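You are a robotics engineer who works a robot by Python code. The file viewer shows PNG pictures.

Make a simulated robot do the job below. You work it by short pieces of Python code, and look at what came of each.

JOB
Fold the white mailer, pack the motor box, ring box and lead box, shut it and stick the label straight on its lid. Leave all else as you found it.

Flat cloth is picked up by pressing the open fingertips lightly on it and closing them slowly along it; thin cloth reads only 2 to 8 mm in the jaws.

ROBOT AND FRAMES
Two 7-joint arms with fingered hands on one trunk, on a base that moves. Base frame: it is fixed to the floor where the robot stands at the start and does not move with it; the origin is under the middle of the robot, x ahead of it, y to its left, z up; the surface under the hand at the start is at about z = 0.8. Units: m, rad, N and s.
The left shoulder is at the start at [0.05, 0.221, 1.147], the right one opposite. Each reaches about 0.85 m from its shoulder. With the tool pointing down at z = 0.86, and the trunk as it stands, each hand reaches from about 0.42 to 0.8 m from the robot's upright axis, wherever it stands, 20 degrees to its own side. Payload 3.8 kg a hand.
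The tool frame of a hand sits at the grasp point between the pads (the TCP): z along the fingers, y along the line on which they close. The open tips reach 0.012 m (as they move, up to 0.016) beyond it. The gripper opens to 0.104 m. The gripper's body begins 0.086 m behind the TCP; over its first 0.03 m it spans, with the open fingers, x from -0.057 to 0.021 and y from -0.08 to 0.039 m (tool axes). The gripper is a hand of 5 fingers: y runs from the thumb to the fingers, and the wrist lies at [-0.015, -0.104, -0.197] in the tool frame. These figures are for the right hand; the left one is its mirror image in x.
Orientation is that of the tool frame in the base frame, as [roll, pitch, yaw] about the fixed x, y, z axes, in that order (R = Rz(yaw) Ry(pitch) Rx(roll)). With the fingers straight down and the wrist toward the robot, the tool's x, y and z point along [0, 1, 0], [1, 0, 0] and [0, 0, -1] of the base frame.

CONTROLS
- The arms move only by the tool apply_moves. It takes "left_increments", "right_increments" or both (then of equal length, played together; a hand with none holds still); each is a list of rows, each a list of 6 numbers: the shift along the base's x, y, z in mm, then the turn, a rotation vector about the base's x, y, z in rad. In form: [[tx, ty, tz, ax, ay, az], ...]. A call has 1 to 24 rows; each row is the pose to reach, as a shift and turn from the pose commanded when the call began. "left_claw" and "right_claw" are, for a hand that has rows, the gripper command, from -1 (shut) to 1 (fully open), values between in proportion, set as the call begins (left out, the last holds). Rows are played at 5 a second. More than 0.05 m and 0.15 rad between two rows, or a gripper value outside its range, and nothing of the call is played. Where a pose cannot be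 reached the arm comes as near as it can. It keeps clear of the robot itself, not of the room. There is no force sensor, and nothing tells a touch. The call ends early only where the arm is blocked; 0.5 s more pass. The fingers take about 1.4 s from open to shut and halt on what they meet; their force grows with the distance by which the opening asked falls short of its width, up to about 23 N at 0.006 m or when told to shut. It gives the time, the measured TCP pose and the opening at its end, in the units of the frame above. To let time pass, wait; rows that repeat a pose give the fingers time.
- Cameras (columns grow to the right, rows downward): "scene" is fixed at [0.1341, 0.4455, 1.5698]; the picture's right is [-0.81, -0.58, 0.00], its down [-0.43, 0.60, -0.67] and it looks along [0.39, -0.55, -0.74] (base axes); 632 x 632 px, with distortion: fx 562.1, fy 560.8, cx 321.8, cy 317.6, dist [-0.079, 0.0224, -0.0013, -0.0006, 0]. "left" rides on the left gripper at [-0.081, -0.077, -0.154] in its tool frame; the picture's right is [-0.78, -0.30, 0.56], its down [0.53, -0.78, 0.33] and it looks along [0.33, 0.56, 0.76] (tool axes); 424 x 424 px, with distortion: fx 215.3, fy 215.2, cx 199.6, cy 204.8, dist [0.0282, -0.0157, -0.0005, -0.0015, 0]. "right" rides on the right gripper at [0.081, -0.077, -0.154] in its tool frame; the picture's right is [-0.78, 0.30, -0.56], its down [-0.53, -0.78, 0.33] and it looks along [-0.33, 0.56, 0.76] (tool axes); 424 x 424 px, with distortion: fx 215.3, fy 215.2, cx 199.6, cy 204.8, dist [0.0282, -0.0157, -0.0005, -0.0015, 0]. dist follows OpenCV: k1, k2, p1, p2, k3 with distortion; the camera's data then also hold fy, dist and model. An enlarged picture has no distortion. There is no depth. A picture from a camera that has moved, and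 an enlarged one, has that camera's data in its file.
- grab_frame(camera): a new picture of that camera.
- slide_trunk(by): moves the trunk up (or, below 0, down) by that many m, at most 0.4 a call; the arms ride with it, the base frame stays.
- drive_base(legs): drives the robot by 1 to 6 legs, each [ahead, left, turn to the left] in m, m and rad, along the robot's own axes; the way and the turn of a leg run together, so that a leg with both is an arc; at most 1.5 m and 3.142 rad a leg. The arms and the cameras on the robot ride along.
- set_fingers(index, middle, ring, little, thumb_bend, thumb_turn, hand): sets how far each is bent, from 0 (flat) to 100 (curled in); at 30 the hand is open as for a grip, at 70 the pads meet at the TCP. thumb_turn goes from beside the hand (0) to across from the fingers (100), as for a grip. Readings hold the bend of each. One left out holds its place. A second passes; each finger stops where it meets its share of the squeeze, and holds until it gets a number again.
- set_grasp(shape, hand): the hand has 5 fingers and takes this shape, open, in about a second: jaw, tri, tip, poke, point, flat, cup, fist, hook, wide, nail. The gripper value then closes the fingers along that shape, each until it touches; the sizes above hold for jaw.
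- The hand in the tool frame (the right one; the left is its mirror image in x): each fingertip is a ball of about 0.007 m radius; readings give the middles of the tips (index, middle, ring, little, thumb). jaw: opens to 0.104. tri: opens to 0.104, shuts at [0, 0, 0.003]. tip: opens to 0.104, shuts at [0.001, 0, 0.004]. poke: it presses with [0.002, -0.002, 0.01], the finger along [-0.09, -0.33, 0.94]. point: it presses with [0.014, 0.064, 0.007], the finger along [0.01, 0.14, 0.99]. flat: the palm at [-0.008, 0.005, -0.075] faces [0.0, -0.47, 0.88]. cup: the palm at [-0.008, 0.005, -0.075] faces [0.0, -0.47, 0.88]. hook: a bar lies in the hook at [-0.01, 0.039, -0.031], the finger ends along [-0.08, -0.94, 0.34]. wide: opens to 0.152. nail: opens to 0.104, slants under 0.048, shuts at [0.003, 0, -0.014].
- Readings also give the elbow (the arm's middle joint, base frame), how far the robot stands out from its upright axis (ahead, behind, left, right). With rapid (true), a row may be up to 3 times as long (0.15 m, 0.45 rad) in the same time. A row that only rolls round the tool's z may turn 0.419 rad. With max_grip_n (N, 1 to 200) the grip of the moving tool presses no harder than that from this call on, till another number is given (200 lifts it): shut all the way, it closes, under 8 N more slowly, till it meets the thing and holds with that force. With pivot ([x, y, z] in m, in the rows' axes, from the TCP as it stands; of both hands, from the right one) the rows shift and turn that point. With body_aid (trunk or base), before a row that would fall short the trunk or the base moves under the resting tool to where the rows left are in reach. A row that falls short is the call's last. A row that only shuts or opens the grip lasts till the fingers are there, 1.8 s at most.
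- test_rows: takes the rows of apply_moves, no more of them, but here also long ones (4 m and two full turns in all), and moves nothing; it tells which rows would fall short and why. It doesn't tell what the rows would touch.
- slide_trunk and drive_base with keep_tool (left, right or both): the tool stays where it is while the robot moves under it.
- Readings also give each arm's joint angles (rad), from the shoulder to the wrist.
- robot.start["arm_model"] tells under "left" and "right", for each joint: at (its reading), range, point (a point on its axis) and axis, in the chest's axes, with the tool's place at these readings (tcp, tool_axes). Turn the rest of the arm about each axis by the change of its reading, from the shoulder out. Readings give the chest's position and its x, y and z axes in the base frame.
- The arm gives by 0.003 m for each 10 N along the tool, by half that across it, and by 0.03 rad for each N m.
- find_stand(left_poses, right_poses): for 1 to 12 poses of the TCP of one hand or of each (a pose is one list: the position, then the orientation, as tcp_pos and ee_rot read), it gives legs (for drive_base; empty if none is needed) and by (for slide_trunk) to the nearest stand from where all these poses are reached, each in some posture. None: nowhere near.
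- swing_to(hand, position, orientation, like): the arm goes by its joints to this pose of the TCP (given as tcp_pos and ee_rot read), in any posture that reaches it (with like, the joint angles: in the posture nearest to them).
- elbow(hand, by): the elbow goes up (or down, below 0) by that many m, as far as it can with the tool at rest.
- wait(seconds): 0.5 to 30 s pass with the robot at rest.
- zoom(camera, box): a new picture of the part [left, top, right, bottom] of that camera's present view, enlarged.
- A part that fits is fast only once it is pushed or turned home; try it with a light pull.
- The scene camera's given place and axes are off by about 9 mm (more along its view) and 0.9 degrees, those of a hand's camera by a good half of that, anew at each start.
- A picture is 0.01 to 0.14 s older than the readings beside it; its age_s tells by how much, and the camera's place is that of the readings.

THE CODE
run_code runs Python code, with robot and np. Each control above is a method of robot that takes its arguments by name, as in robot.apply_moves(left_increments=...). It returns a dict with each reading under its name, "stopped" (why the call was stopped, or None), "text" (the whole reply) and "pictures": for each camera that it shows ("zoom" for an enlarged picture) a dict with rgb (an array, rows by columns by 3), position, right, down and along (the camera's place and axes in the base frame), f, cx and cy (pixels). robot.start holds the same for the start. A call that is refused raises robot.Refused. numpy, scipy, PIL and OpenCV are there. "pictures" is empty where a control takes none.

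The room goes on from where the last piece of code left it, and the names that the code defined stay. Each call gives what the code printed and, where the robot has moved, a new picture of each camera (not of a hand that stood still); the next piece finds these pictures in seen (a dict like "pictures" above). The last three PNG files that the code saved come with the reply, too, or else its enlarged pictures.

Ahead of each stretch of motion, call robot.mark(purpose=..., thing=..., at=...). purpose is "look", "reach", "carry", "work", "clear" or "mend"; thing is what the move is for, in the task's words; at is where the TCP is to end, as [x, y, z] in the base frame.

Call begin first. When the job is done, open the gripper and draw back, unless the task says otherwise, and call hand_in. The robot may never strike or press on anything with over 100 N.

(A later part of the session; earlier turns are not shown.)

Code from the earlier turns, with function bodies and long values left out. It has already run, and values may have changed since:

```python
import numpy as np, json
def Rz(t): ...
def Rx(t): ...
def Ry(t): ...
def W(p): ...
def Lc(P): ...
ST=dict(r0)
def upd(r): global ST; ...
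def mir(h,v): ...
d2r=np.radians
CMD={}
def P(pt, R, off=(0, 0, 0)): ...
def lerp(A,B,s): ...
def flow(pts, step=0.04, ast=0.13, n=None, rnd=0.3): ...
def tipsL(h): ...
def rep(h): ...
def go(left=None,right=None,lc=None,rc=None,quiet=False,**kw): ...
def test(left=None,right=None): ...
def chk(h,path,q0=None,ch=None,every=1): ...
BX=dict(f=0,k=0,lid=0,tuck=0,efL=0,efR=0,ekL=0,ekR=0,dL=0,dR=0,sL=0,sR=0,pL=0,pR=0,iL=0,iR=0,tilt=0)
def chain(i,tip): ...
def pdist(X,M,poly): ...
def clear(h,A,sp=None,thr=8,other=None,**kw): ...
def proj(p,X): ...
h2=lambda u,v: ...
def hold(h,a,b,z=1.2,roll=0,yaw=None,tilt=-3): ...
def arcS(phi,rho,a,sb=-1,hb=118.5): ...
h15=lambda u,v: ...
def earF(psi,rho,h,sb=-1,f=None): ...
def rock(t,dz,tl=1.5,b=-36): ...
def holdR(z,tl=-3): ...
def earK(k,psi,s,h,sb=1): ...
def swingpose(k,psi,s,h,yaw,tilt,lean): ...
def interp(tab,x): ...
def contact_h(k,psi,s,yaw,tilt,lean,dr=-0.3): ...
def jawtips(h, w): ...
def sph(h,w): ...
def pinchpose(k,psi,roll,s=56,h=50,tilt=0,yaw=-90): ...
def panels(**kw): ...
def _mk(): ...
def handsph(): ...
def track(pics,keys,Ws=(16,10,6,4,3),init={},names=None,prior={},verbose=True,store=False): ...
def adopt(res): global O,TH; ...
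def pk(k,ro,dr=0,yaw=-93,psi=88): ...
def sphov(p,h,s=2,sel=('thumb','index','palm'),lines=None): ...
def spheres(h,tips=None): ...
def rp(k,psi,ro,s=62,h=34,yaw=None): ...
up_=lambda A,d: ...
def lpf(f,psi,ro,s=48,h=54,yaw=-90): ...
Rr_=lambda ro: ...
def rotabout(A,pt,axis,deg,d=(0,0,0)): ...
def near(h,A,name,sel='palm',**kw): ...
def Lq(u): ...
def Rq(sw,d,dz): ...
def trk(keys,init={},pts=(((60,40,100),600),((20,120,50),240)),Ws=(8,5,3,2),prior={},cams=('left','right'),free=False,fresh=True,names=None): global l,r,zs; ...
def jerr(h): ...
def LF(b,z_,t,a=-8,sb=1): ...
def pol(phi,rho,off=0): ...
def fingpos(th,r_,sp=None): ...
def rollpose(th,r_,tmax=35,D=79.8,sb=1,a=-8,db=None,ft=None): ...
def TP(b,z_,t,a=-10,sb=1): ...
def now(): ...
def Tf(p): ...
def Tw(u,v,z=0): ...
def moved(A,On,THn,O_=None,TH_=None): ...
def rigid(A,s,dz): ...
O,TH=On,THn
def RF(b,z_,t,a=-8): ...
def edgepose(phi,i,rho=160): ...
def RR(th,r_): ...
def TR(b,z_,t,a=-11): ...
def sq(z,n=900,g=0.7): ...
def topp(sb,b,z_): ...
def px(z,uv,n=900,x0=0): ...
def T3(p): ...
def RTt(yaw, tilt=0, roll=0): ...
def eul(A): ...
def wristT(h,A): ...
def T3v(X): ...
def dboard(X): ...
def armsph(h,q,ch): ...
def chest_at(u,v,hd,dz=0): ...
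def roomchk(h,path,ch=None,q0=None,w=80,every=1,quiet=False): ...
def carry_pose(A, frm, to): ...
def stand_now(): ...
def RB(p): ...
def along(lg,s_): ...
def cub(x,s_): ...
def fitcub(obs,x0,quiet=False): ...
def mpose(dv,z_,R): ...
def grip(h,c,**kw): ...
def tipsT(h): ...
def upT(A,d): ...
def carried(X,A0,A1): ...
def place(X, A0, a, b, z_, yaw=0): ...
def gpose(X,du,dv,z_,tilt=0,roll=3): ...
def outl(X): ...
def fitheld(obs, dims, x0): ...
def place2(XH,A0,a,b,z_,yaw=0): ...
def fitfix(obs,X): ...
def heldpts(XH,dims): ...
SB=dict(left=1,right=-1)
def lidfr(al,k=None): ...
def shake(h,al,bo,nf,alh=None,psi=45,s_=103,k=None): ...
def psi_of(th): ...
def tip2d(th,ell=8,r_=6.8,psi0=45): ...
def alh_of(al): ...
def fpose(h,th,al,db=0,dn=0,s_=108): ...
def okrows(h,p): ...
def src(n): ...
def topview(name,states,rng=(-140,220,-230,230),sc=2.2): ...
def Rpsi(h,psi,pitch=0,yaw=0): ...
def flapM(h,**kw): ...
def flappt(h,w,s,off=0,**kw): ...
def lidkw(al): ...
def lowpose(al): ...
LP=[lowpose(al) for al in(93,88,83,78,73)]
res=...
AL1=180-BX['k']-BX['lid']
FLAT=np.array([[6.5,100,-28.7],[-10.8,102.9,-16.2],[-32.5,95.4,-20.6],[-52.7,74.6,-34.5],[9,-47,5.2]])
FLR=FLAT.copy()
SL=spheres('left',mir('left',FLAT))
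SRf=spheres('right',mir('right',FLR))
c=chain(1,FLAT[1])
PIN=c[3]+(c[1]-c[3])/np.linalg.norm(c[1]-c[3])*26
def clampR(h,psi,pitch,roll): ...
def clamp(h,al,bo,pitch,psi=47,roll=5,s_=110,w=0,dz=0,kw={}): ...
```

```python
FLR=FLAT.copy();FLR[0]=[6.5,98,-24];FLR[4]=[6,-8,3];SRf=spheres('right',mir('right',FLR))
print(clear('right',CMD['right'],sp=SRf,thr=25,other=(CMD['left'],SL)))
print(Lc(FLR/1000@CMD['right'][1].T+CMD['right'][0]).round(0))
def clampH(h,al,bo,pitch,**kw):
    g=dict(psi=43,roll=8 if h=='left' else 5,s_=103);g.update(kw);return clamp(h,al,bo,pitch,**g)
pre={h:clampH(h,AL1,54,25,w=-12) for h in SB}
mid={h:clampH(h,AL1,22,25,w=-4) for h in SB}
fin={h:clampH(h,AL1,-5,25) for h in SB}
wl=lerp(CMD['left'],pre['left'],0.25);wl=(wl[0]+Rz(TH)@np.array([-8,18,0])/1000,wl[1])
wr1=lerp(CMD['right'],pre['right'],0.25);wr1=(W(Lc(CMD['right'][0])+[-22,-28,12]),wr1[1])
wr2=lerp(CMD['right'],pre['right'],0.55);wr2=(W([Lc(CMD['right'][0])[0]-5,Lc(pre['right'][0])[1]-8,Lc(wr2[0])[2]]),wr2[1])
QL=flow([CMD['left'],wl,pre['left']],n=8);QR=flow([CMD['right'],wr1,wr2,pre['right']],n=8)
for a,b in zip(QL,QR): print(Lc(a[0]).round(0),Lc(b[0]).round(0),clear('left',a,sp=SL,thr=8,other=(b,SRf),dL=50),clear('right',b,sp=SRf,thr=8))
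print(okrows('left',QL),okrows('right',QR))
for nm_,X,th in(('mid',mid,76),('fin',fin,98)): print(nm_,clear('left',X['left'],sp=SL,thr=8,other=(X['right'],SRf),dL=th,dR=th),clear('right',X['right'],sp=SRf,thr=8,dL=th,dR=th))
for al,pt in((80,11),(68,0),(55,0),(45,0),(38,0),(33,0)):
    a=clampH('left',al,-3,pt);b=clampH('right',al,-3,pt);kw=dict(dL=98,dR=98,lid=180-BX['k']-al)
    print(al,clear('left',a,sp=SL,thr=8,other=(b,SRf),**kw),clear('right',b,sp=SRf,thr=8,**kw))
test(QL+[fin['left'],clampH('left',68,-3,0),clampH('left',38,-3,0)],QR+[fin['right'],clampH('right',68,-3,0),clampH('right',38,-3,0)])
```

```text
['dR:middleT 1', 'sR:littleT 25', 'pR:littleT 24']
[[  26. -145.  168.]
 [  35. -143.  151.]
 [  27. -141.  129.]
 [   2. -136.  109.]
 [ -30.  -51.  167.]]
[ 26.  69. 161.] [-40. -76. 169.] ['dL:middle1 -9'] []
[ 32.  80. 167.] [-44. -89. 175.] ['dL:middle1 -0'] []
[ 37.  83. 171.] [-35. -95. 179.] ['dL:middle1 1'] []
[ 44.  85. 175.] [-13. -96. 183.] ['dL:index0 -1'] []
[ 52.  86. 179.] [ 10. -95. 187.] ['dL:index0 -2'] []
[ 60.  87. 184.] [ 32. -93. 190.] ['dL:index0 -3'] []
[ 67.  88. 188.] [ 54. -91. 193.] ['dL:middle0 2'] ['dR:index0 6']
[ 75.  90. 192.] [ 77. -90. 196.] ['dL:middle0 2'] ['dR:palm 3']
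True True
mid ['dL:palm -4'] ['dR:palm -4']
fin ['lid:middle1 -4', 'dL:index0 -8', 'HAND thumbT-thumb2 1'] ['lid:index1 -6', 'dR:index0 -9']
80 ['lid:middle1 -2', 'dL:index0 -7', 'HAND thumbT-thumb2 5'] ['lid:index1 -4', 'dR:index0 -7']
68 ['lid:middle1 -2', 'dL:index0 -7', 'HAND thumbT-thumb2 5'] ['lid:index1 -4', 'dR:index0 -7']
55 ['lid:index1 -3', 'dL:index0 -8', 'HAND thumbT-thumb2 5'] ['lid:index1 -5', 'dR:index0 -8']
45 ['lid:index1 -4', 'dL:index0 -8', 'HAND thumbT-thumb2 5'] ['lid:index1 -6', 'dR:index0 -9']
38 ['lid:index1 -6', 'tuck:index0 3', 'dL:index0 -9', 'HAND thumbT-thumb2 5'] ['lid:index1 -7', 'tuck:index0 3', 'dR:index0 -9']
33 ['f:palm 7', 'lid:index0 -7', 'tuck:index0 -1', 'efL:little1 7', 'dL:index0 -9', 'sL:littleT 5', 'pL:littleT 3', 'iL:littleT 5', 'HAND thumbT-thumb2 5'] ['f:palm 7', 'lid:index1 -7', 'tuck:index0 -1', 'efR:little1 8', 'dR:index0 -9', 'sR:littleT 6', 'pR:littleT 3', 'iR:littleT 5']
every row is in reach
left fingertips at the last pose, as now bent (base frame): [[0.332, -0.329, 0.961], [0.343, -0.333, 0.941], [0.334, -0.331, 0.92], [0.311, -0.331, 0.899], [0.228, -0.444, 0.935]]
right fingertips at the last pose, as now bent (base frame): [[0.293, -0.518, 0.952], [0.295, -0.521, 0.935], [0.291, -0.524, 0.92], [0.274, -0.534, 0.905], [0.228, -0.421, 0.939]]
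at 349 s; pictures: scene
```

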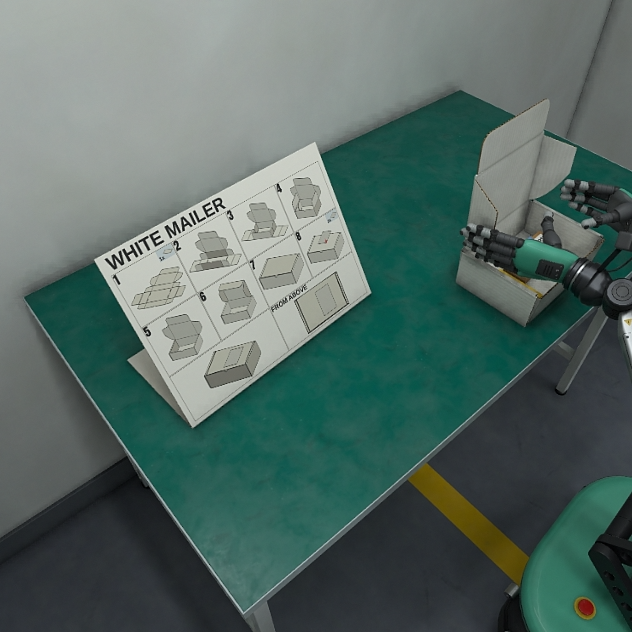

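```python
robot.mark(purpose='mend',thing='dust flaps and lid of the mailer',at=[float(x) for x in fin['right'][0]])
upd(robot.set_fingers(hand='right',index=2,middle=3,ring=3,little=1,thumb_bend=64))
upd(robot.set_fingers(hand='left',index=2,thumb_bend=64))
for h in SB: rep(h);print(np.array(ST[h+'_fingertips'])*1000);print(tipsL(h).round(0))
res=trk(['k','lid','dL','dR'],init=dict(),pts=(((40,40,100),560),((40,100,100),260)),Ws=(8,5,3,2),prior=dict(k=1,lid=0.05))
```

```text
left tcp [ 24.9  57.3 157.3] err [0.8 2.  0.2] rot [-4.  1.  1.] w 0.1054 bend [10.0, 3.0, 2.0, 0.0, 32.0, 100.0] q [0.272, 0.035, -0.661, 1.834, -1.049, -0.738, 2.616]
[[-13.1  87.  -14.7]
 [  9.2 102.2 -16.3]
 [ 32.5  95.4 -20.6]
 [ 52.9  77.  -37.4]
 [ -3.7 -31.1   6. ]]
[[ 66. 135. 170.]
 [ 74. 148. 148.]
 [ 67. 145. 124.]
 [ 42. 141. 104.]
 [ 11.  29. 161.]]
right tcp [-27.  -58.7 161.4] err [-0.6  0.1 -0.1] rot [-5.  5. -6.] w 0.0855 bend [11.0, 3.0, 4.0, 0.0, 68.0, 100.0] q [-0.138, 0.18, -0.124, 2.229, -0.127, -0.368, 1.824]
[[ 10.   81.3 -10.5]
 [-10.5 101.8 -15.5]
 [-32.   94.1 -21.1]
 [-53.2  76.2 -36.1]
 [ 13.7 -16.8   3.4]]
[[  23. -124.  171.]
 [  34. -142.  151.]
 [  24. -140.  130.]
 [   1. -138.  108.]
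 [ -36.  -44.  175.]]
{'da': 2.4, 'db': -7.8, 'dz': 0.0, 'rx': 0.0, 'ry': -0.0, 'rz': -1.3, 'k': 84.6, 'lid': -0.3, 'dL': 69.2, 'dR': 50.3} off [-1.9  0.6  0.7  0.2  1.9  1.5] n 267 med 0.26 inl 1.00
at 351 s; pictures: scene, right, left, a.png, b.png
```

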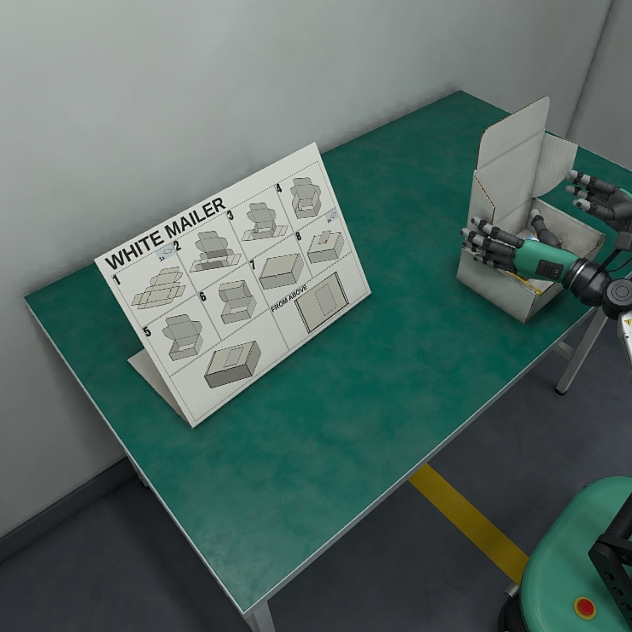

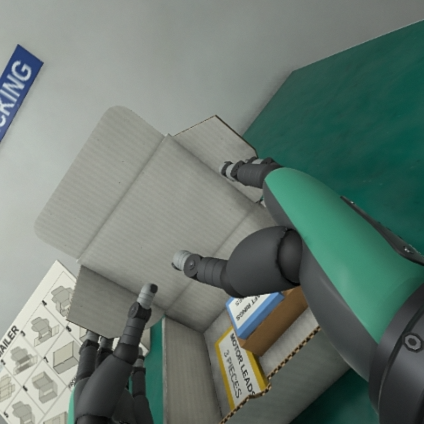

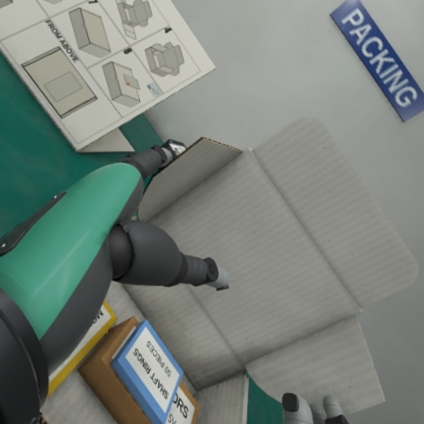

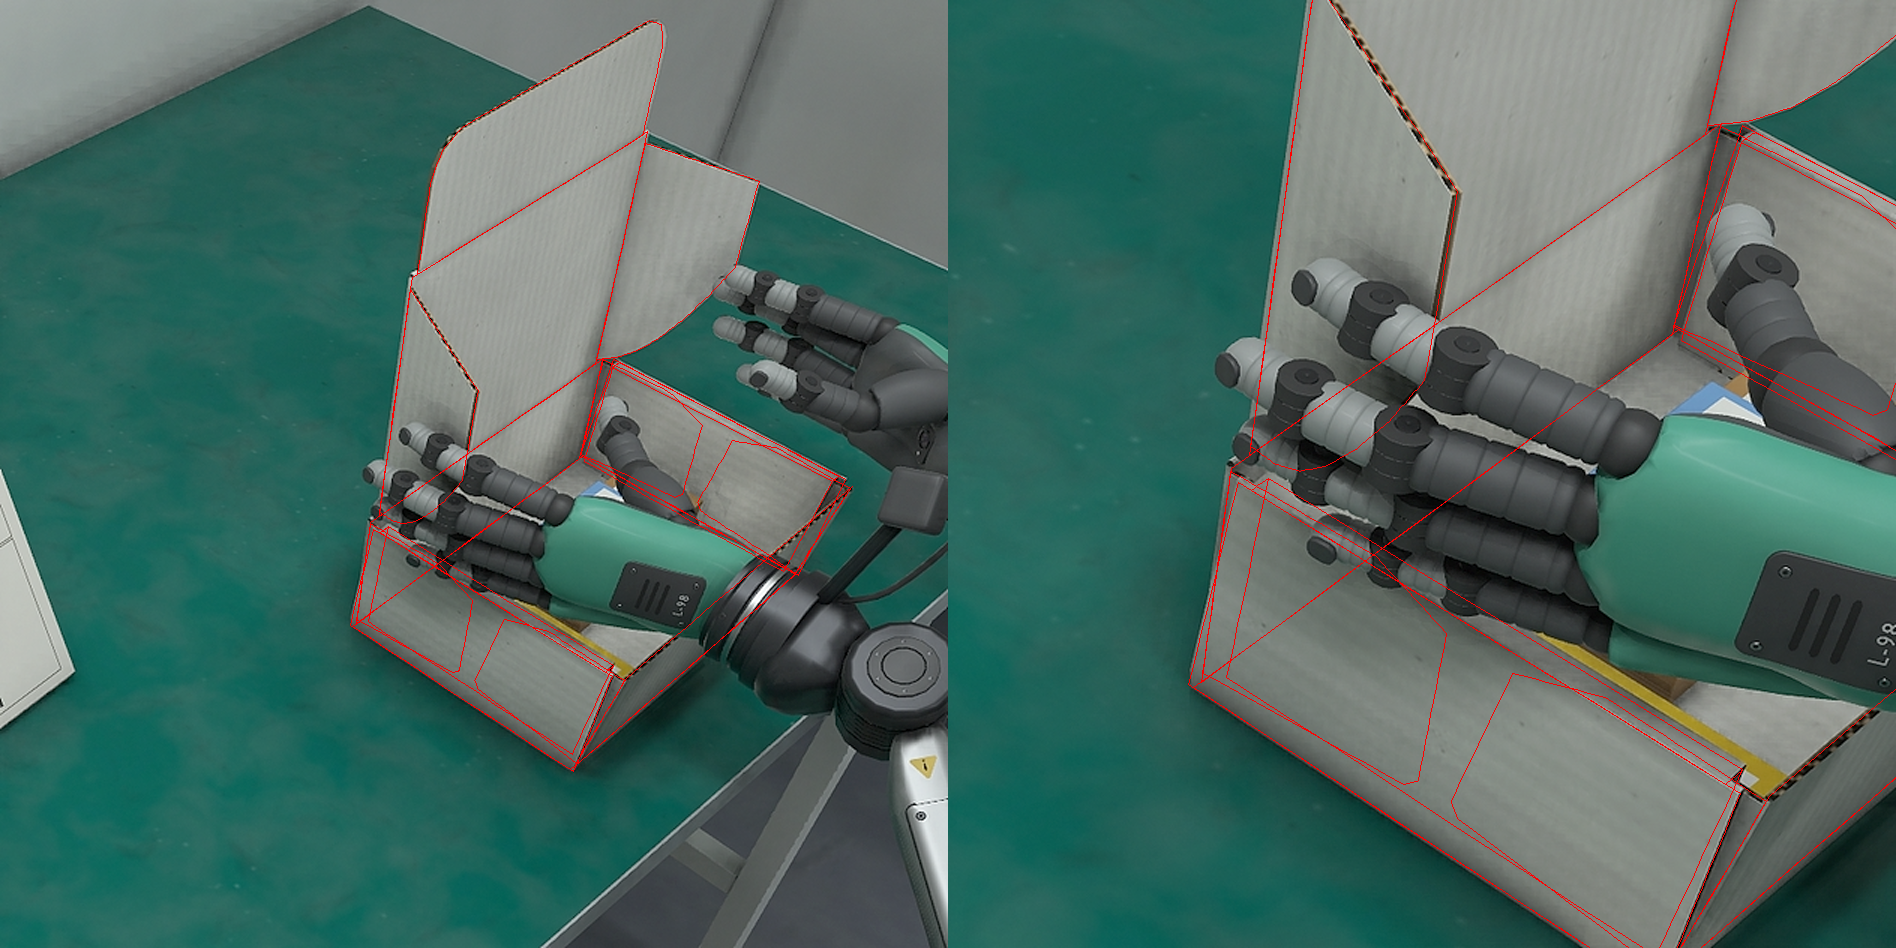

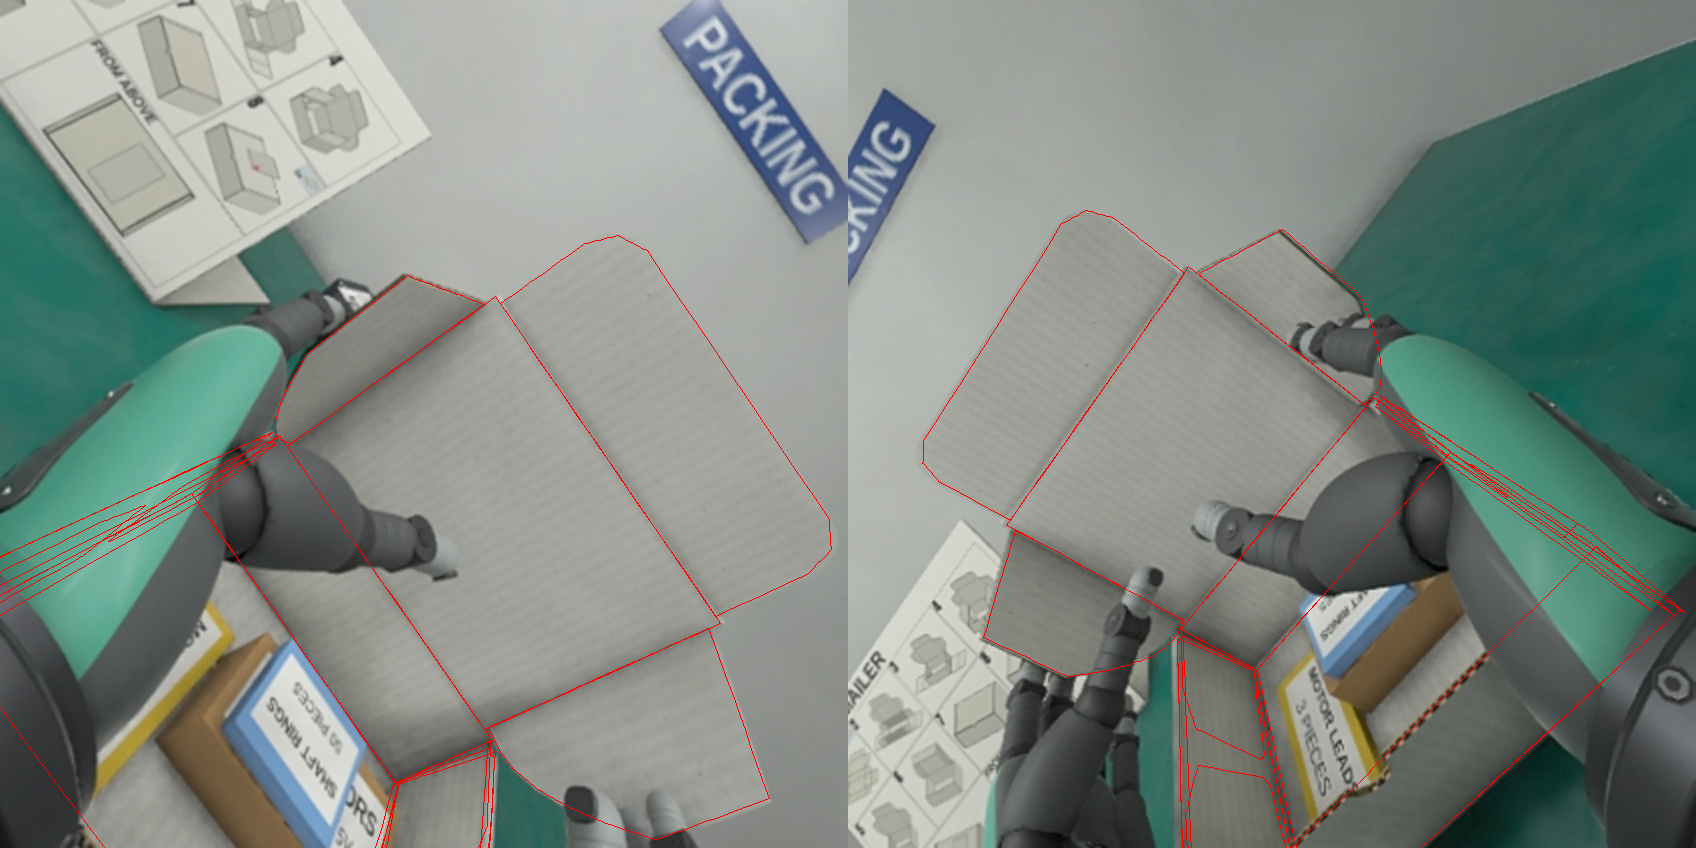

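```python
adopt(res);AL1=180-BX['k']-BX['lid'];print(AL1)
SP_={h:spheres(h) for h in SB};PINS={}
for h in SB:
    tp=mir(h,np.array(ST[h+'_fingertips'])*1000);c=chain(0,tp[0]);PINS[h]=mir(h,(c[3]+(c[1]-c[3])/np.linalg.norm(c[1]-c[3])*25)[None])[0];print(h,np.round(c).tolist(),PINS[h])
def clamp(h,al,bo,pitch,psi=38,roll=0,s_=118,w=0,dz=0):
    H,d,n=lidfr(al);p=H+s_*d+w*n+np.array([0,SB[h]*(111.85+8.2+bo),dz])
    return P(p,clampR(h,psi,pitch,roll),PINS[h])
def flapangle(h,A,al):
    nm,C,r=SP_[h];X=Lc(C/1000@A[1].T+A[0]);k='d'+h[0].upper();keep=np.array([not n.startswith(('thumb','cam','wrist')) for n in nm])
    H,d,n=lidfr(al);keep&=((X-H)@n>15)
    for th in np.arange(130,40,-1.):
        M,poly=panels(**{k:th,'lid':180-BX['k']-al})[k];dd=(pdist(X,M,poly)-r)[keep]
        if dd.min()<-1: return th,np.array(nm)[keep][dd.argmin()]
for h in SB:
    for psi in(34,38,42,46):
        print(h,psi,[flapangle(h,clamp(h,al,0,pt,psi=psi),al) for al,pt in((AL1,20),(72,0),(60,0))],clear(h,clamp(h,AL1,0,20,psi=psi),sp=SP_[h],thr=8,dL=100,dR=100))
```

```text
O [ 0.293 -0.454  0.799] TH -10.91 edge a -146.1
95.7
left [[12.0, 30.0, -75.0], [13.0, 62.0, -48.0], [13.0, 77.0, -29.0], [13.0, 87.0, -15.0]] [-12.771  71.903 -34.624]
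right [[12.0, 30.0, -75.0], [11.0, 61.0, -46.0], [10.0, 74.0, -26.0], [10.0, 81.0, -10.0]] [ 10.6    68.746 -32.111]
left 34 [(np.float64(106.0), np.str_('palm')), (np.float64(103.0), np.str_('palm')), (np.float64(102.0), np.str_('index0'))] ['lid:index1 2', 'dL:palm -6']
left 38 [(np.float64(102.0), np.str_('palm')), (np.float64(99.0), np.str_('palm')), (np.float64(97.0), np.str_('index0'))] ['lid:index1 2', 'dL:palm -3']
left 42 [(np.float64(97.0), np.str_('palm')), (np.float64(95.0), np.str_('palm')), (np.float64(92.0), np.str_('index0'))] ['lid:index1 2', 'dL:index1 1']
left 46 [(np.float64(93.0), np.str_('palm')), (np.float64(91.0), np.str_('palm')), (np.float64(89.0), np.str_('little0'))] ['lid:index1 2', 'dL:index1 1']
right 34 [(np.float64(101.0), np.str_('palm')), (np.float64(101.0), np.str_('palm')), (np.float64(97.0), np.str_('index0'))] ['lid:index1 2', 'dR:palm -2']
right 38 [(np.float64(97.0), np.str_('palm')), (np.float64(96.0), np.str_('palm')), (np.float64(92.0), np.str_('index0'))] ['lid:index1 2', 'dR:index1 1']
right 42 [(np.float64(92.0), np.str_('palm')), (np.float64(92.0), np.str_('palm')), (np.float64(88.0), np.str_('little0'))] ['lid:index1 2', 'dR:index1 1']
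right 46 [(np.float64(88.0), np.str_('palm')), (np.float64(88.0), np.str_('palm')), (np.float64(86.0), np.str_('little0'))] ['lid:index1 2', 'dR:index1 1']
at 351 s; pictures: none, as the robot has not moved
```

```python
PSI={'left':37,'right':34}
def cl(h,al,bo,pitch,**kw):
    g=dict(psi=PSI[h],w=3);g.update(kw);return clamp(h,al,bo,pitch,**g)
pre={h:cl(h,AL1,56,20,w=-7,psi=PSI[h]+2) for h in SB}
mid={h:cl(h,AL1,22,20,w=-1) for h in SB}
fin={h:cl(h,AL1,-6,20) for h in SB}
wl=lerp(CMD['left'],pre['left'],0.2);wl=(W([Lc(CMD['left'][0])[0]+4,Lc(pre['left'][0])[1]+3,Lc(wl[0])[2]]),wl[1])
wr1=lerp(CMD['right'],pre['right'],0.2);wr1=(W(Lc(CMD['right'][0])+[-16,-22,8]),wr1[1])
wr2=lerp(CMD['right'],pre['right'],0.5);wr2=(W([Lc(CMD['right'][0])[0]+0,Lc(pre['right'][0])[1]-8,Lc(wr2[0])[2]]),wr2[1])
QL=flow([CMD['left'],wl,pre['left']],n=7);QR=flow([CMD['right'],wr1,wr2,pre['right']],n=7)
for a,b in zip(QL,QR): print(Lc(a[0]).round(0),Lc(b[0]).round(0),clear('left',a,sp=SP_['left'],thr=8,other=(b,SP_['right']),dL=50),clear('right',b,sp=SP_['right'],thr=8))
def seq(h):
    out=[]
    for bo,w in((42,-4),(27,-1),(13,1.5),(2,3),(-6,3)): out.append(cl(h,AL1,bo,20,w=w,psi=PSI[h]+2*max(bo,0)/56))
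    return out
QL+=seq('left');QR+=seq('right')
print(okrows('left',QL),okrows('right',QR))
print(clear('left',QL[-1],sp=SP_['left'],thr=12,other=(QR[-1],SP_['right']),dL=100,dR=100),clear('right',QR[-1],sp=SP_['right'],thr=12,dL=100,dR=100))
chk('left',QL,every=6);chk('right',QR,every=6);test(QL,QR)
```

```text
[ 22.  81. 160.] [-41. -72. 169.] ['dL:index2 -3'] []
[ 27.  97. 164.] [-34. -95. 173.] [] []
[ 36. 100. 169.] [ -14. -107.  177.] [] []
[ 47. 100. 174.] [  11. -107.  181.] [] []
[ 59. 100. 179.] [  37. -105.  184.] [] []
[ 71.  99. 184.] [  62. -103.  187.] ['dL:index0 6'] []
[ 83.  98. 190.] [  87. -102.  190.] ['dL:palm 3'] ['lid:thumbT 3', 'dR:palm 3']
True True
['lid:index1 -4', 'dL:index0 -6', 'HAND thumbT-thumb2 16'] ['lid:index1 -4', 'dR:index0 -5']
0 [ 0.28  0.08 -0.64  1.88 -0.94 -0.76  2.54] e0.0 elb [-454.  302.   60.] wr [-199.  115.  152.]
6 [ 0.59  0.07 -0.55  1.82 -0.3  -1.09  2.15] e0.0 elb [-367.  306.   95.] wr [-128.  141.  250.]
11 [ 0.63 -0.07 -0.66  1.71 -0.49 -1.15  2.24] e0.0 elb [-360.  262.  101.] wr [-137.   71.  251.]
0 [-0.18  0.23 -0.07  2.32 -0.08 -0.48  1.84] e0.0 elb [-560. -213.   67.] wr [-255. -137.  167.]
6 [ 0.4   0.21 -0.11  2.   -0.03 -1.03  1.84] e0.0 elb [-397. -201.   78.] wr [-126. -133.  252.]
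11 [ 0.41  0.08 -0.25  2.   -0.28 -1.09  1.93] e0.0 elb [-394. -158.   74.] wr [-134.  -63.  252.]
every row is in reach
left fingertips at the last pose, as now bent (base frame): [[0.431, -0.363, 0.989], [0.433, -0.352, 0.964], [0.418, -0.351, 0.946], [0.388, -0.352, 0.934], [0.357, -0.46, 0.998]]
right fingertips at the last pose, as now bent (base frame): [[0.388, -0.587, 0.986], [0.383, -0.605, 0.965], [0.368, -0.599, 0.947], [0.342, -0.587, 0.935], [0.366, -0.491, 1.004]]
at 351 s; pictures: scene
```

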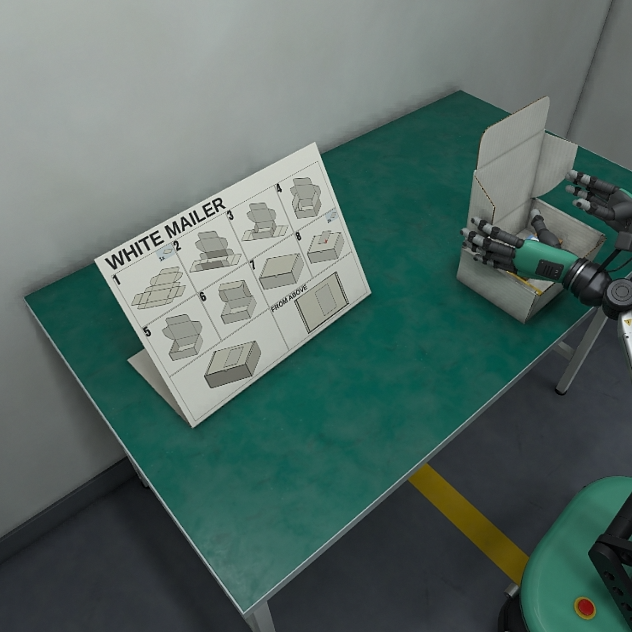

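```python
robot.mark(purpose='mend',thing='dust flaps and lid of the mailer',at=[float(x) for x in QR[-1][0]])
go(QL,QR)
for h in SB: print(np.array(ST[h+'_fingertips'])*1000);print(tipsL(h).round(0))
res=trk(['k','lid','dL','dR'],init=dict(da=4,dL=100,dR=100),pts=(((40,40,100),560),((70,100,150),260)),Ws=(12,8,5,3,2),prior=dict(k=1,lid=0.2))
```

```text
TEXT ["left joints allow a turn about the tool's z of: [4.363, -1.396]", "right joints allow a turn about the tool's z of: [2.094, -5.934]"]
left tcp [ 77.3  37.5 190.5] err [1.8 1.8 0.8] rot [ 0. -0.  2.] w 0.1119 bend [3.0, 3.0, 2.0, 4.0, 32.0, 100.0] q [0.77, 0.084, -0.815, 1.712, -0.365, -1.223, 2.428]
right tcp [ 78.8 -37.4 190.5] err [-1.   1.7  0.1] rot [-7.  8. -2.] w 0.1103 bend [0.0, 3.0, 4.0, 1.0, 70.0, 100.0] q [0.456, 0.206, -0.339, 1.997, -0.25, -1.134, 2.065]
[[-12.   92.2 -20.6]
 [  9.2 102.2 -16.3]
 [ 32.5  95.4 -20.6]
 [ 49.9  75.2 -34.1]
 [ -3.8 -32.5   6.3]]
[[118. 124. 188.]
 [119. 129. 165.]
 [104. 126. 146.]
 [ 77. 118. 137.]
 [ 65.   8. 199.]]
[[ 11.6  98.6 -28.1]
 [-10.5 101.8 -15.5]
 [-32.   94.1 -21.1]
 [-53.2  76.2 -36.1]
 [ 13.9 -22.    4. ]]
[[ 112. -135.  191.]
 [ 116. -131.  166.]
 [ 100. -128.  149.]
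 [  72. -121.  137.]
 [  75.  -17.  207.]]
{'da': 5.3, 'db': -0.5, 'dz': 0.0, 'rx': -0.0, 'ry': -0.0, 'rz': 0.1, 'k': 85.1, 'lid': -1.8, 'dL': 102.7, 'dR': 96.7} off [-1.6  1.4  0.8  1.1 -1.5  3.5] n 203 med 0.32 inl 1.00
at 354 s; pictures: scene, right, left, a.png, b.png
```

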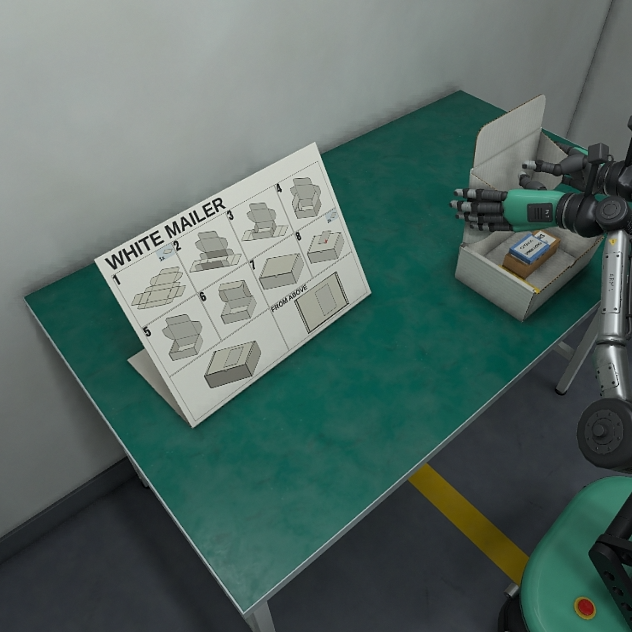

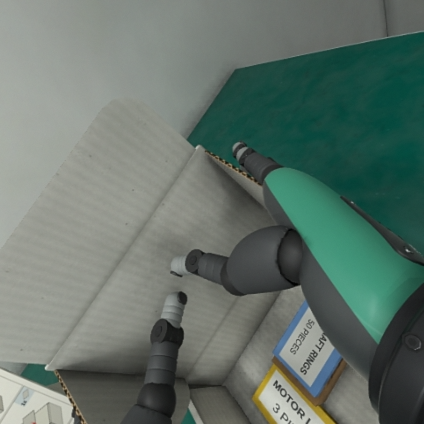

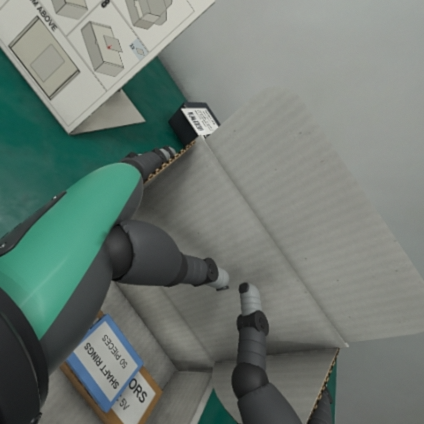

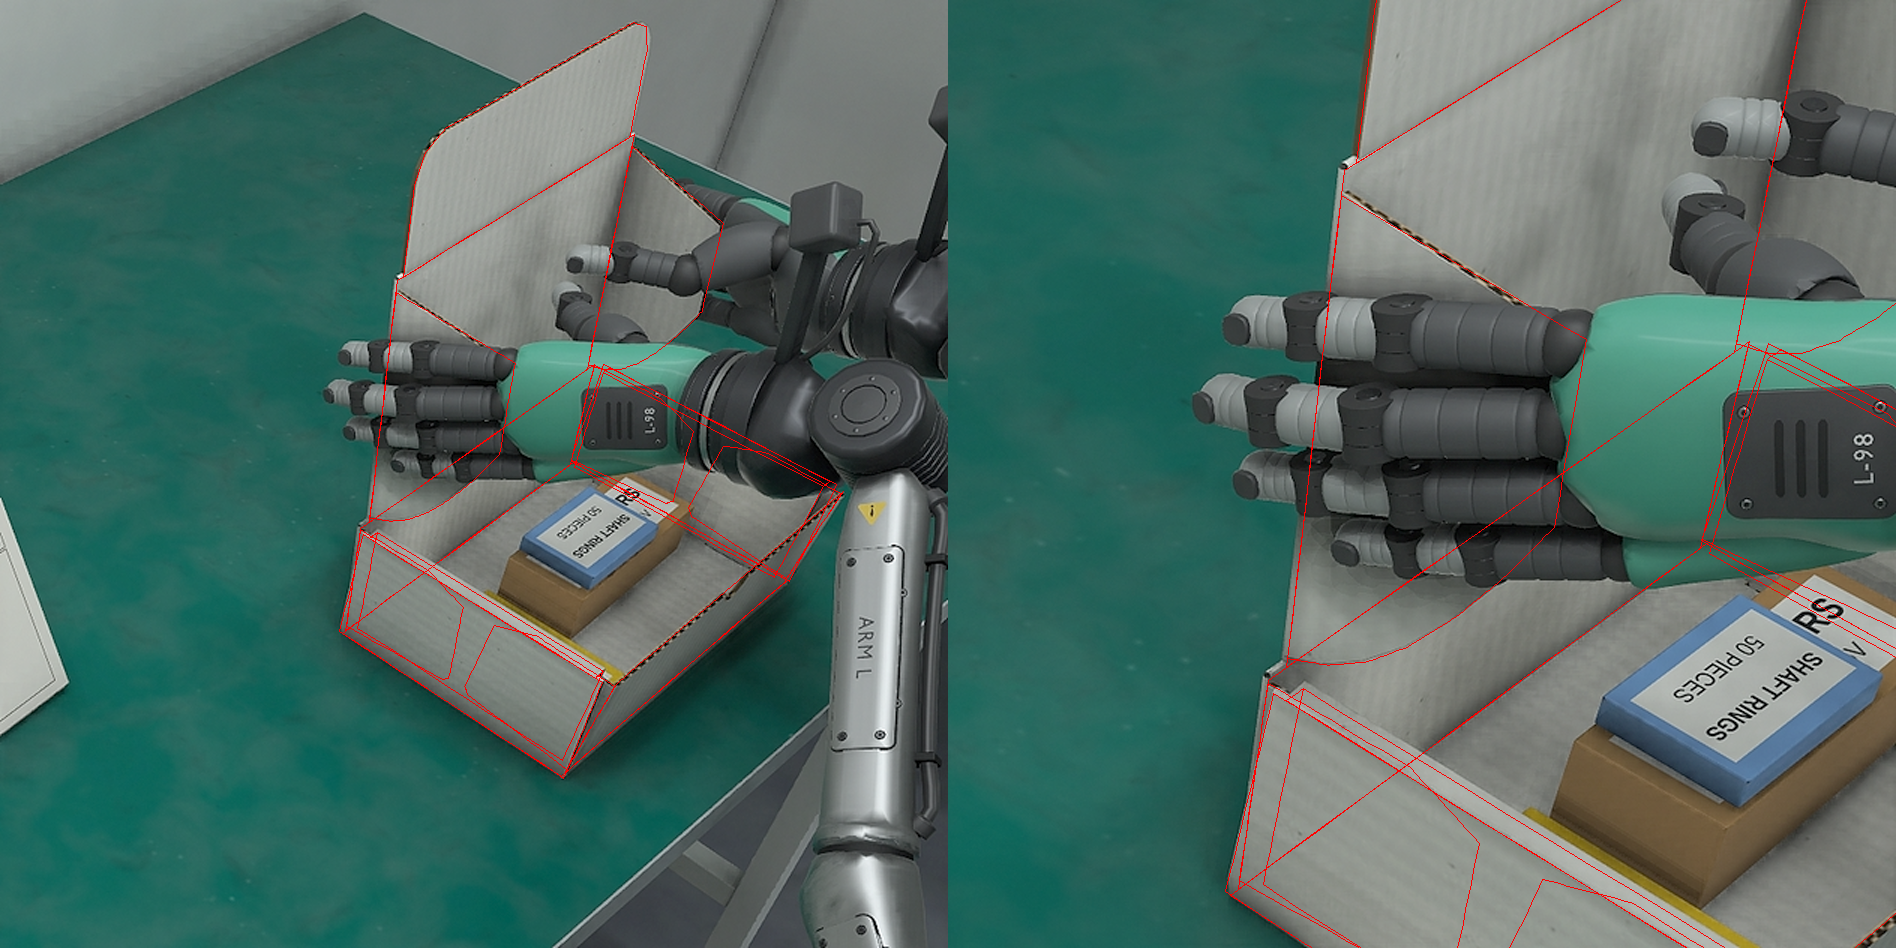

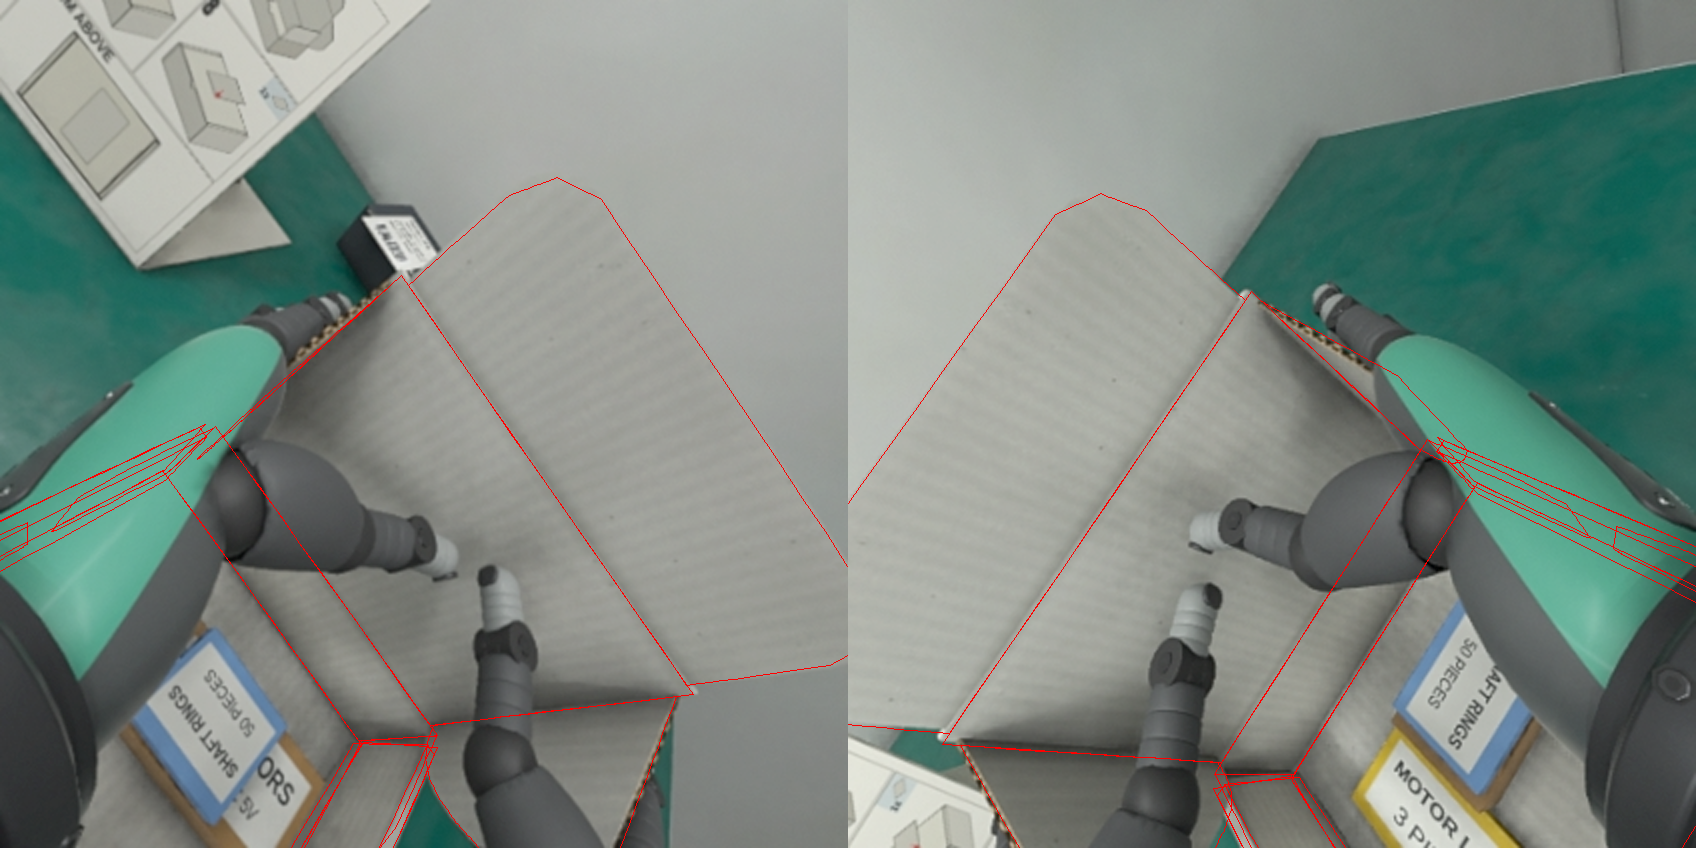

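```python
adopt(res);AL1=180-BX['k']-BX['lid'];print(AL1)
SP_={h:spheres(h) for h in SB};SS={}
H,d,n=lidfr(AL1)
for h in SB:
    tp=mir(h,np.array(ST[h+'_fingertips'])*1000);c=mir(h,np.array(chain(1,tp[1])));t,R=CMD[h];X=Lc(c/1000@R.T+t)
    f=((X[1]-H)@n)/(((X[1]-H)@n)-((X[3]-H)@n));PINS[h]=c[1]+(c[3]-c[1])*f;p=X[1]+(X[3]-X[1])*f;SS[h]=(p-H)@d
    print(h,PINS[h].round(1),p.round(1),SS[h],'from tip',np.linalg.norm(PINS[h]-c[3]))
PSI={'left':43,'right':43};ROLL={'left':3,'right':6}
def cl(h,al,bo,pitch,**kw):
    g=dict(psi=PSI[h],roll=ROLL[h],w=0,s_=96);g.update(kw);return clamp(h,al,bo,pitch,**g)
fin={h:cl(h,AL1,-4.5,20) for h in SB}
for h in SB:
    print(h,Lc(CMD[h][0]).round(0),Lc(fin[h][0]).round(0),flapangle(h,cl(h,AL1,0,20),AL1))
    nm,C,r=SP_[h];X=Lc(C/1000@fin[h][1].T+fin[h][0]);w_=(X-H)@n
    for f_ in('index','middle','ring','little'):
        idx=[i for i,x in enumerate(nm) if x.startswith(f_)];i=idx[np.argmin(abs(w_[idx]))];print('  ',nm[i],'w %.0f gap %.1f'%(w_[i],abs(X[i,1])-r[i]-111.85))
print(clear('left',fin['left'],sp=SP_['left'],thr=12,other=(fin['right'],SP_['right']),dL=100,dR=100))
```

```text
O [ 0.299 -0.455  0.799] TH -10.81 edge a -151.4
96.7
left [  8.8  88.4 -28.6] [ 96. 124. 171.] 92.9920523249014 from tip 18.442218867044655
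right [ -9.8  88.6 -27.5] [  96.1 -127.6  172. ] 93.96740293520142 from tip 17.801954512762695
left [ 70.  36. 190.] [ 61.  31. 192.] (np.float64(100.0), np.str_('index0'))
   index2 w -0 gap -6.8
   middle2 w -2 gap -4.2
   ring2 w 1 gap -3.7
   littleT w 22 gap -7.7
right [ 74. -39. 190.] [ 59. -31. 189.] (np.float64(99.0), np.str_('index0'))
   index2 w 1 gap 0.1
   middle2 w -1 gap -4.3
   ring2 w 2 gap -2.6
   littleT w 24 gap -2.6
['lid:index2 -5', 'dL:index2 -7', 'HAND thumbT-thumbT -1']
at 354 s; pictures: none, as the robot has not moved
```

```python
print([flapangle(h,CMD[h],AL1) for h in SB],BX['dL'],BX['dR'])
PSI={'left':44,'right':44};ROLL={'left':8,'right':2}
fin={h:cl(h,AL1,-4.5,20,w=-2) for h in SB}
def report(a,b,al):
    kw=dict(dL=100,dR=100,lid=180-BX['k']-al);H,d,n=lidfr(al);o=[]
    for h,A in(('left',a),('right',b)):
        nm,C,r=SP_[h];X=Lc(C/1000@A[1].T+A[0]);w_=(X-H)@n;g=[]
        for f_ in('index','middle','ring','little'):
            idx=[i for i,x in enumerate(nm) if x.startswith(f_)];i=idx[np.argmin(abs(w_[idx]))];g.append('%s w%.0f %.1f'%(nm[i],w_[i],abs(X[i,1])-r[i]-111.85))
        cc=[c for c in clear(h,A,sp=SP_[h],thr=8,other=(b,SP_['right']) if h=='left' else None,**kw) if not c.startswith(('dL','dR'))]
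        th=[i for i,x in enumerate(nm) if x.startswith('thumb')]
        print(al,h,g,cc,flapangle(h,A,al)[0],'thumb gap %.0f'%((w_[th]-r[th]).min()-1.5))
report(fin['left'],fin['right'],AL1)
def arc(h,al):
    pt=float(np.interp(al,[0,66,72,80,AL1],[0,0,0.5,4.5,20]));f=np.clip((62-al)/24,0,1);pre_=np.interp(al,[40,60,75,AL1-4,AL1],[0,1,2.5,3,0])
    return cl(h,al,-4.5+1.5*f,pt,w=-2,psi=PSI[h]+8*f,roll=ROLL[h]+(4-ROLL[h])*f,dz=-pre_)
for al in(88,78,68,58,48,38): report(arc('left',al),arc('right',al),al)
```

```text
[(np.float64(102.0), np.str_('index0')), (np.float64(101.0), np.str_('index0'))] 102.7 96.7
96.7 left ['index2 w2 -8.1', 'middle2 w2 -4.8', 'ring2 w-2 -1.8', 'littleT w20 -3.8'] ['lid:index2 -7', 'HAND thumbT-thumbT 12'] 114.0 thumb gap 46
96.7 right ['index2 w-1 1.8', 'middle2 w2 -4.8', 'ring2 w-0 -4.2', 'littleT w22 -5.3'] ['lid:middle2 -3'] 110.0 thumb gap 36
88 left ['index2 w2 -8.1', 'middle2 w2 -4.8', 'ring2 w-1 -1.8', 'littleT w21 -3.8'] ['lid:index2 -7', 'HAND thumbT-thumbT 12'] 114.0 thumb gap 46
88 right ['index2 w-1 1.8', 'middle2 w3 -4.8', 'ring2 w0 -4.2', 'littleT w23 -5.3'] ['lid:middle2 -3'] 110.0 thumb gap 36
78 left ['index2 w2 -8.1', 'middle2 w2 -4.8', 'ring2 w-0 -1.8', 'littleT w22 -3.8'] ['lid:index2 -7', 'HAND thumbT-thumbT 12'] 115.0 thumb gap 46
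78 right ['index2 w-1 1.8', 'middle2 w-2 -4.3', 'ring2 w1 -4.2', 'littleT w24 -5.3'] ['lid:middle2 -3'] 109.0 thumb gap 35
68 left ['index2 w-1 -8.1', 'middle2 w2 -4.8', 'ringT w-2 -1.1', 'littleT w27 -3.8'] ['lid:index2 -7', 'HAND thumbT-thumbT 12'] 120.0 thumb gap 44
68 right ['index2 w1 1.4', 'middle2 w-2 -4.3', 'ringT w-1 -3.6', 'littleT w29 -5.3'] ['lid:middle2 -3'] 110.0 thumb gap 31
58 left ['index1 w0 -7.5', 'middle2 w2 -4.4', 'ringT w2 -1.4', 'littleT w32 -3.7'] ['lid:index1 -6', 'HAND thumbT-thumbT 13'] 118.0 thumb gap 41
58 right ['index1 w1 0.8', 'middle2 w2 -4.4', 'ringT w3 -3.4', 'littleT w34 -4.5'] ['lid:middle2 -3'] 105.0 thumb gap 26
48 left ['index1 w-0 -5.3', 'middle2 w1 -3.6', 'ringT w6 -2.1', 'littleT w36 -3.5'] ['lid:index1 -4', 'HAND thumbT-thumbT 16'] 110.0 thumb gap 37
48 right ['index1 w0 1.4', 'middle2 w2 -3.6', 'ringT w7 -3.0', 'littleT w38 -2.4'] ['lid:middle2 -2'] 100.0 thumb gap 22
38 left ['index1 w2 -1.7', 'middle2 w0 -2.8', 'ringT w10 -2.8', 'littleT w39 -3.3'] ['lid:middle2 -1', 'HAND thumbT-thumbT 22'] 95.0 thumb gap 29
38 right ['index1 w1 2.4', 'middle2 w1 -2.7', 'ringT w10 -2.5', 'littleT w41 -0.2'] ['lid:middle2 -1', 'pR:littleT 8'] 94.0 thumb gap 16
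at 354 s; pictures: none, as the robot has not moved
```

```python
fin={h:arc(h,AL1) for h in SB}
Q={h:flow([CMD[h],fin[h]],n=3) for h in SB}
print([clear('left',a,sp=SP_['left'],thr=3,other=(b,SP_['right']),dL=110,dR=110)[-1:] for a,b in zip(Q['left'],Q['right'])])
robot.mark(purpose='work',thing='lid of the mailer',at=[float(x) for x in fin['right'][0]])
go(Q['left'],Q['right'])
for h in SB: print(np.array(ST[h+'_fingertips'])*1000);print(tipsL(h).round(0))
res=trk(['k','lid','dL','dR'],init=dict(dL=104,dR=102),pts=(((40,40,100),560),((70,100,150),260)),Ws=(8,5,3,2),prior=dict(k=1,lid=0.2))
```

```text
[['HAND thumbT-thumb2 10'], ['HAND thumbT-thumb2 11'], ['HAND thumbT-thumbT 12']]
TEXT ["left joints allow a turn about the tool's z of: [4.189, -1.92]", "right joints allow a turn about the tool's z of: [1.92, -6.109]"]
left tcp [ 58.9  33.3 185. ] err [-0.   1.6 -0. ] rot [-1. -2.  3.] w 0.1149 bend [1.0, 3.0, 2.0, 2.0, 32.0, 100.0] q [0.798, 0.199, -0.85, 1.785, -0.197, -1.164, 2.302]
right tcp [ 61.4 -33.7 193. ] err [-0.  -1.3 -1.6] rot [-4.  7. -3.] w 0.1123 bend [0.0, 3.0, 3.0, 1.0, 32.0, 100.0] q [0.429, 0.307, -0.286, 2.046, 0.03, -1.058, 1.946]
[[-12.7  94.1 -21.6]
 [  9.2 102.2 -16.3]
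 [ 32.5  95.4 -20.6]
 [ 53.6  75.8 -35.3]
 [ -3.8 -32.5   6.3]]
[[114. 114. 191.]
 [115. 119. 167.]
 [100. 120. 148.]
 [ 70. 119. 136.]
 [ 42.   5. 191.]]
[[ 13.5  96.2 -24.9]
 [-10.5 101.8 -15.5]
 [-31.5  95.5 -21.4]
 [-53.2  76.2 -36.1]
 [ 10.3 -27.2   5.4]]
[[ 113. -120.  192.]
 [ 114. -118.  165.]
 [  99. -119.  149.]
 [  69. -116.  137.]
 [  51.  -10.  207.]]
{'da': 3.2, 'db': -5.2, 'dz': 0.1, 'rx': 0.0, 'ry': -0.0, 'rz': -0.5, 'k': 86.0, 'lid': -2.6, 'dL': 97.1, 'dR': 97.8} off [0.6 1.1 2.5 0.7 1.2 3.6] n 177 med 0.48 inl 0.99
at 356 s; pictures: scene, right, left, a.png, b.png
```

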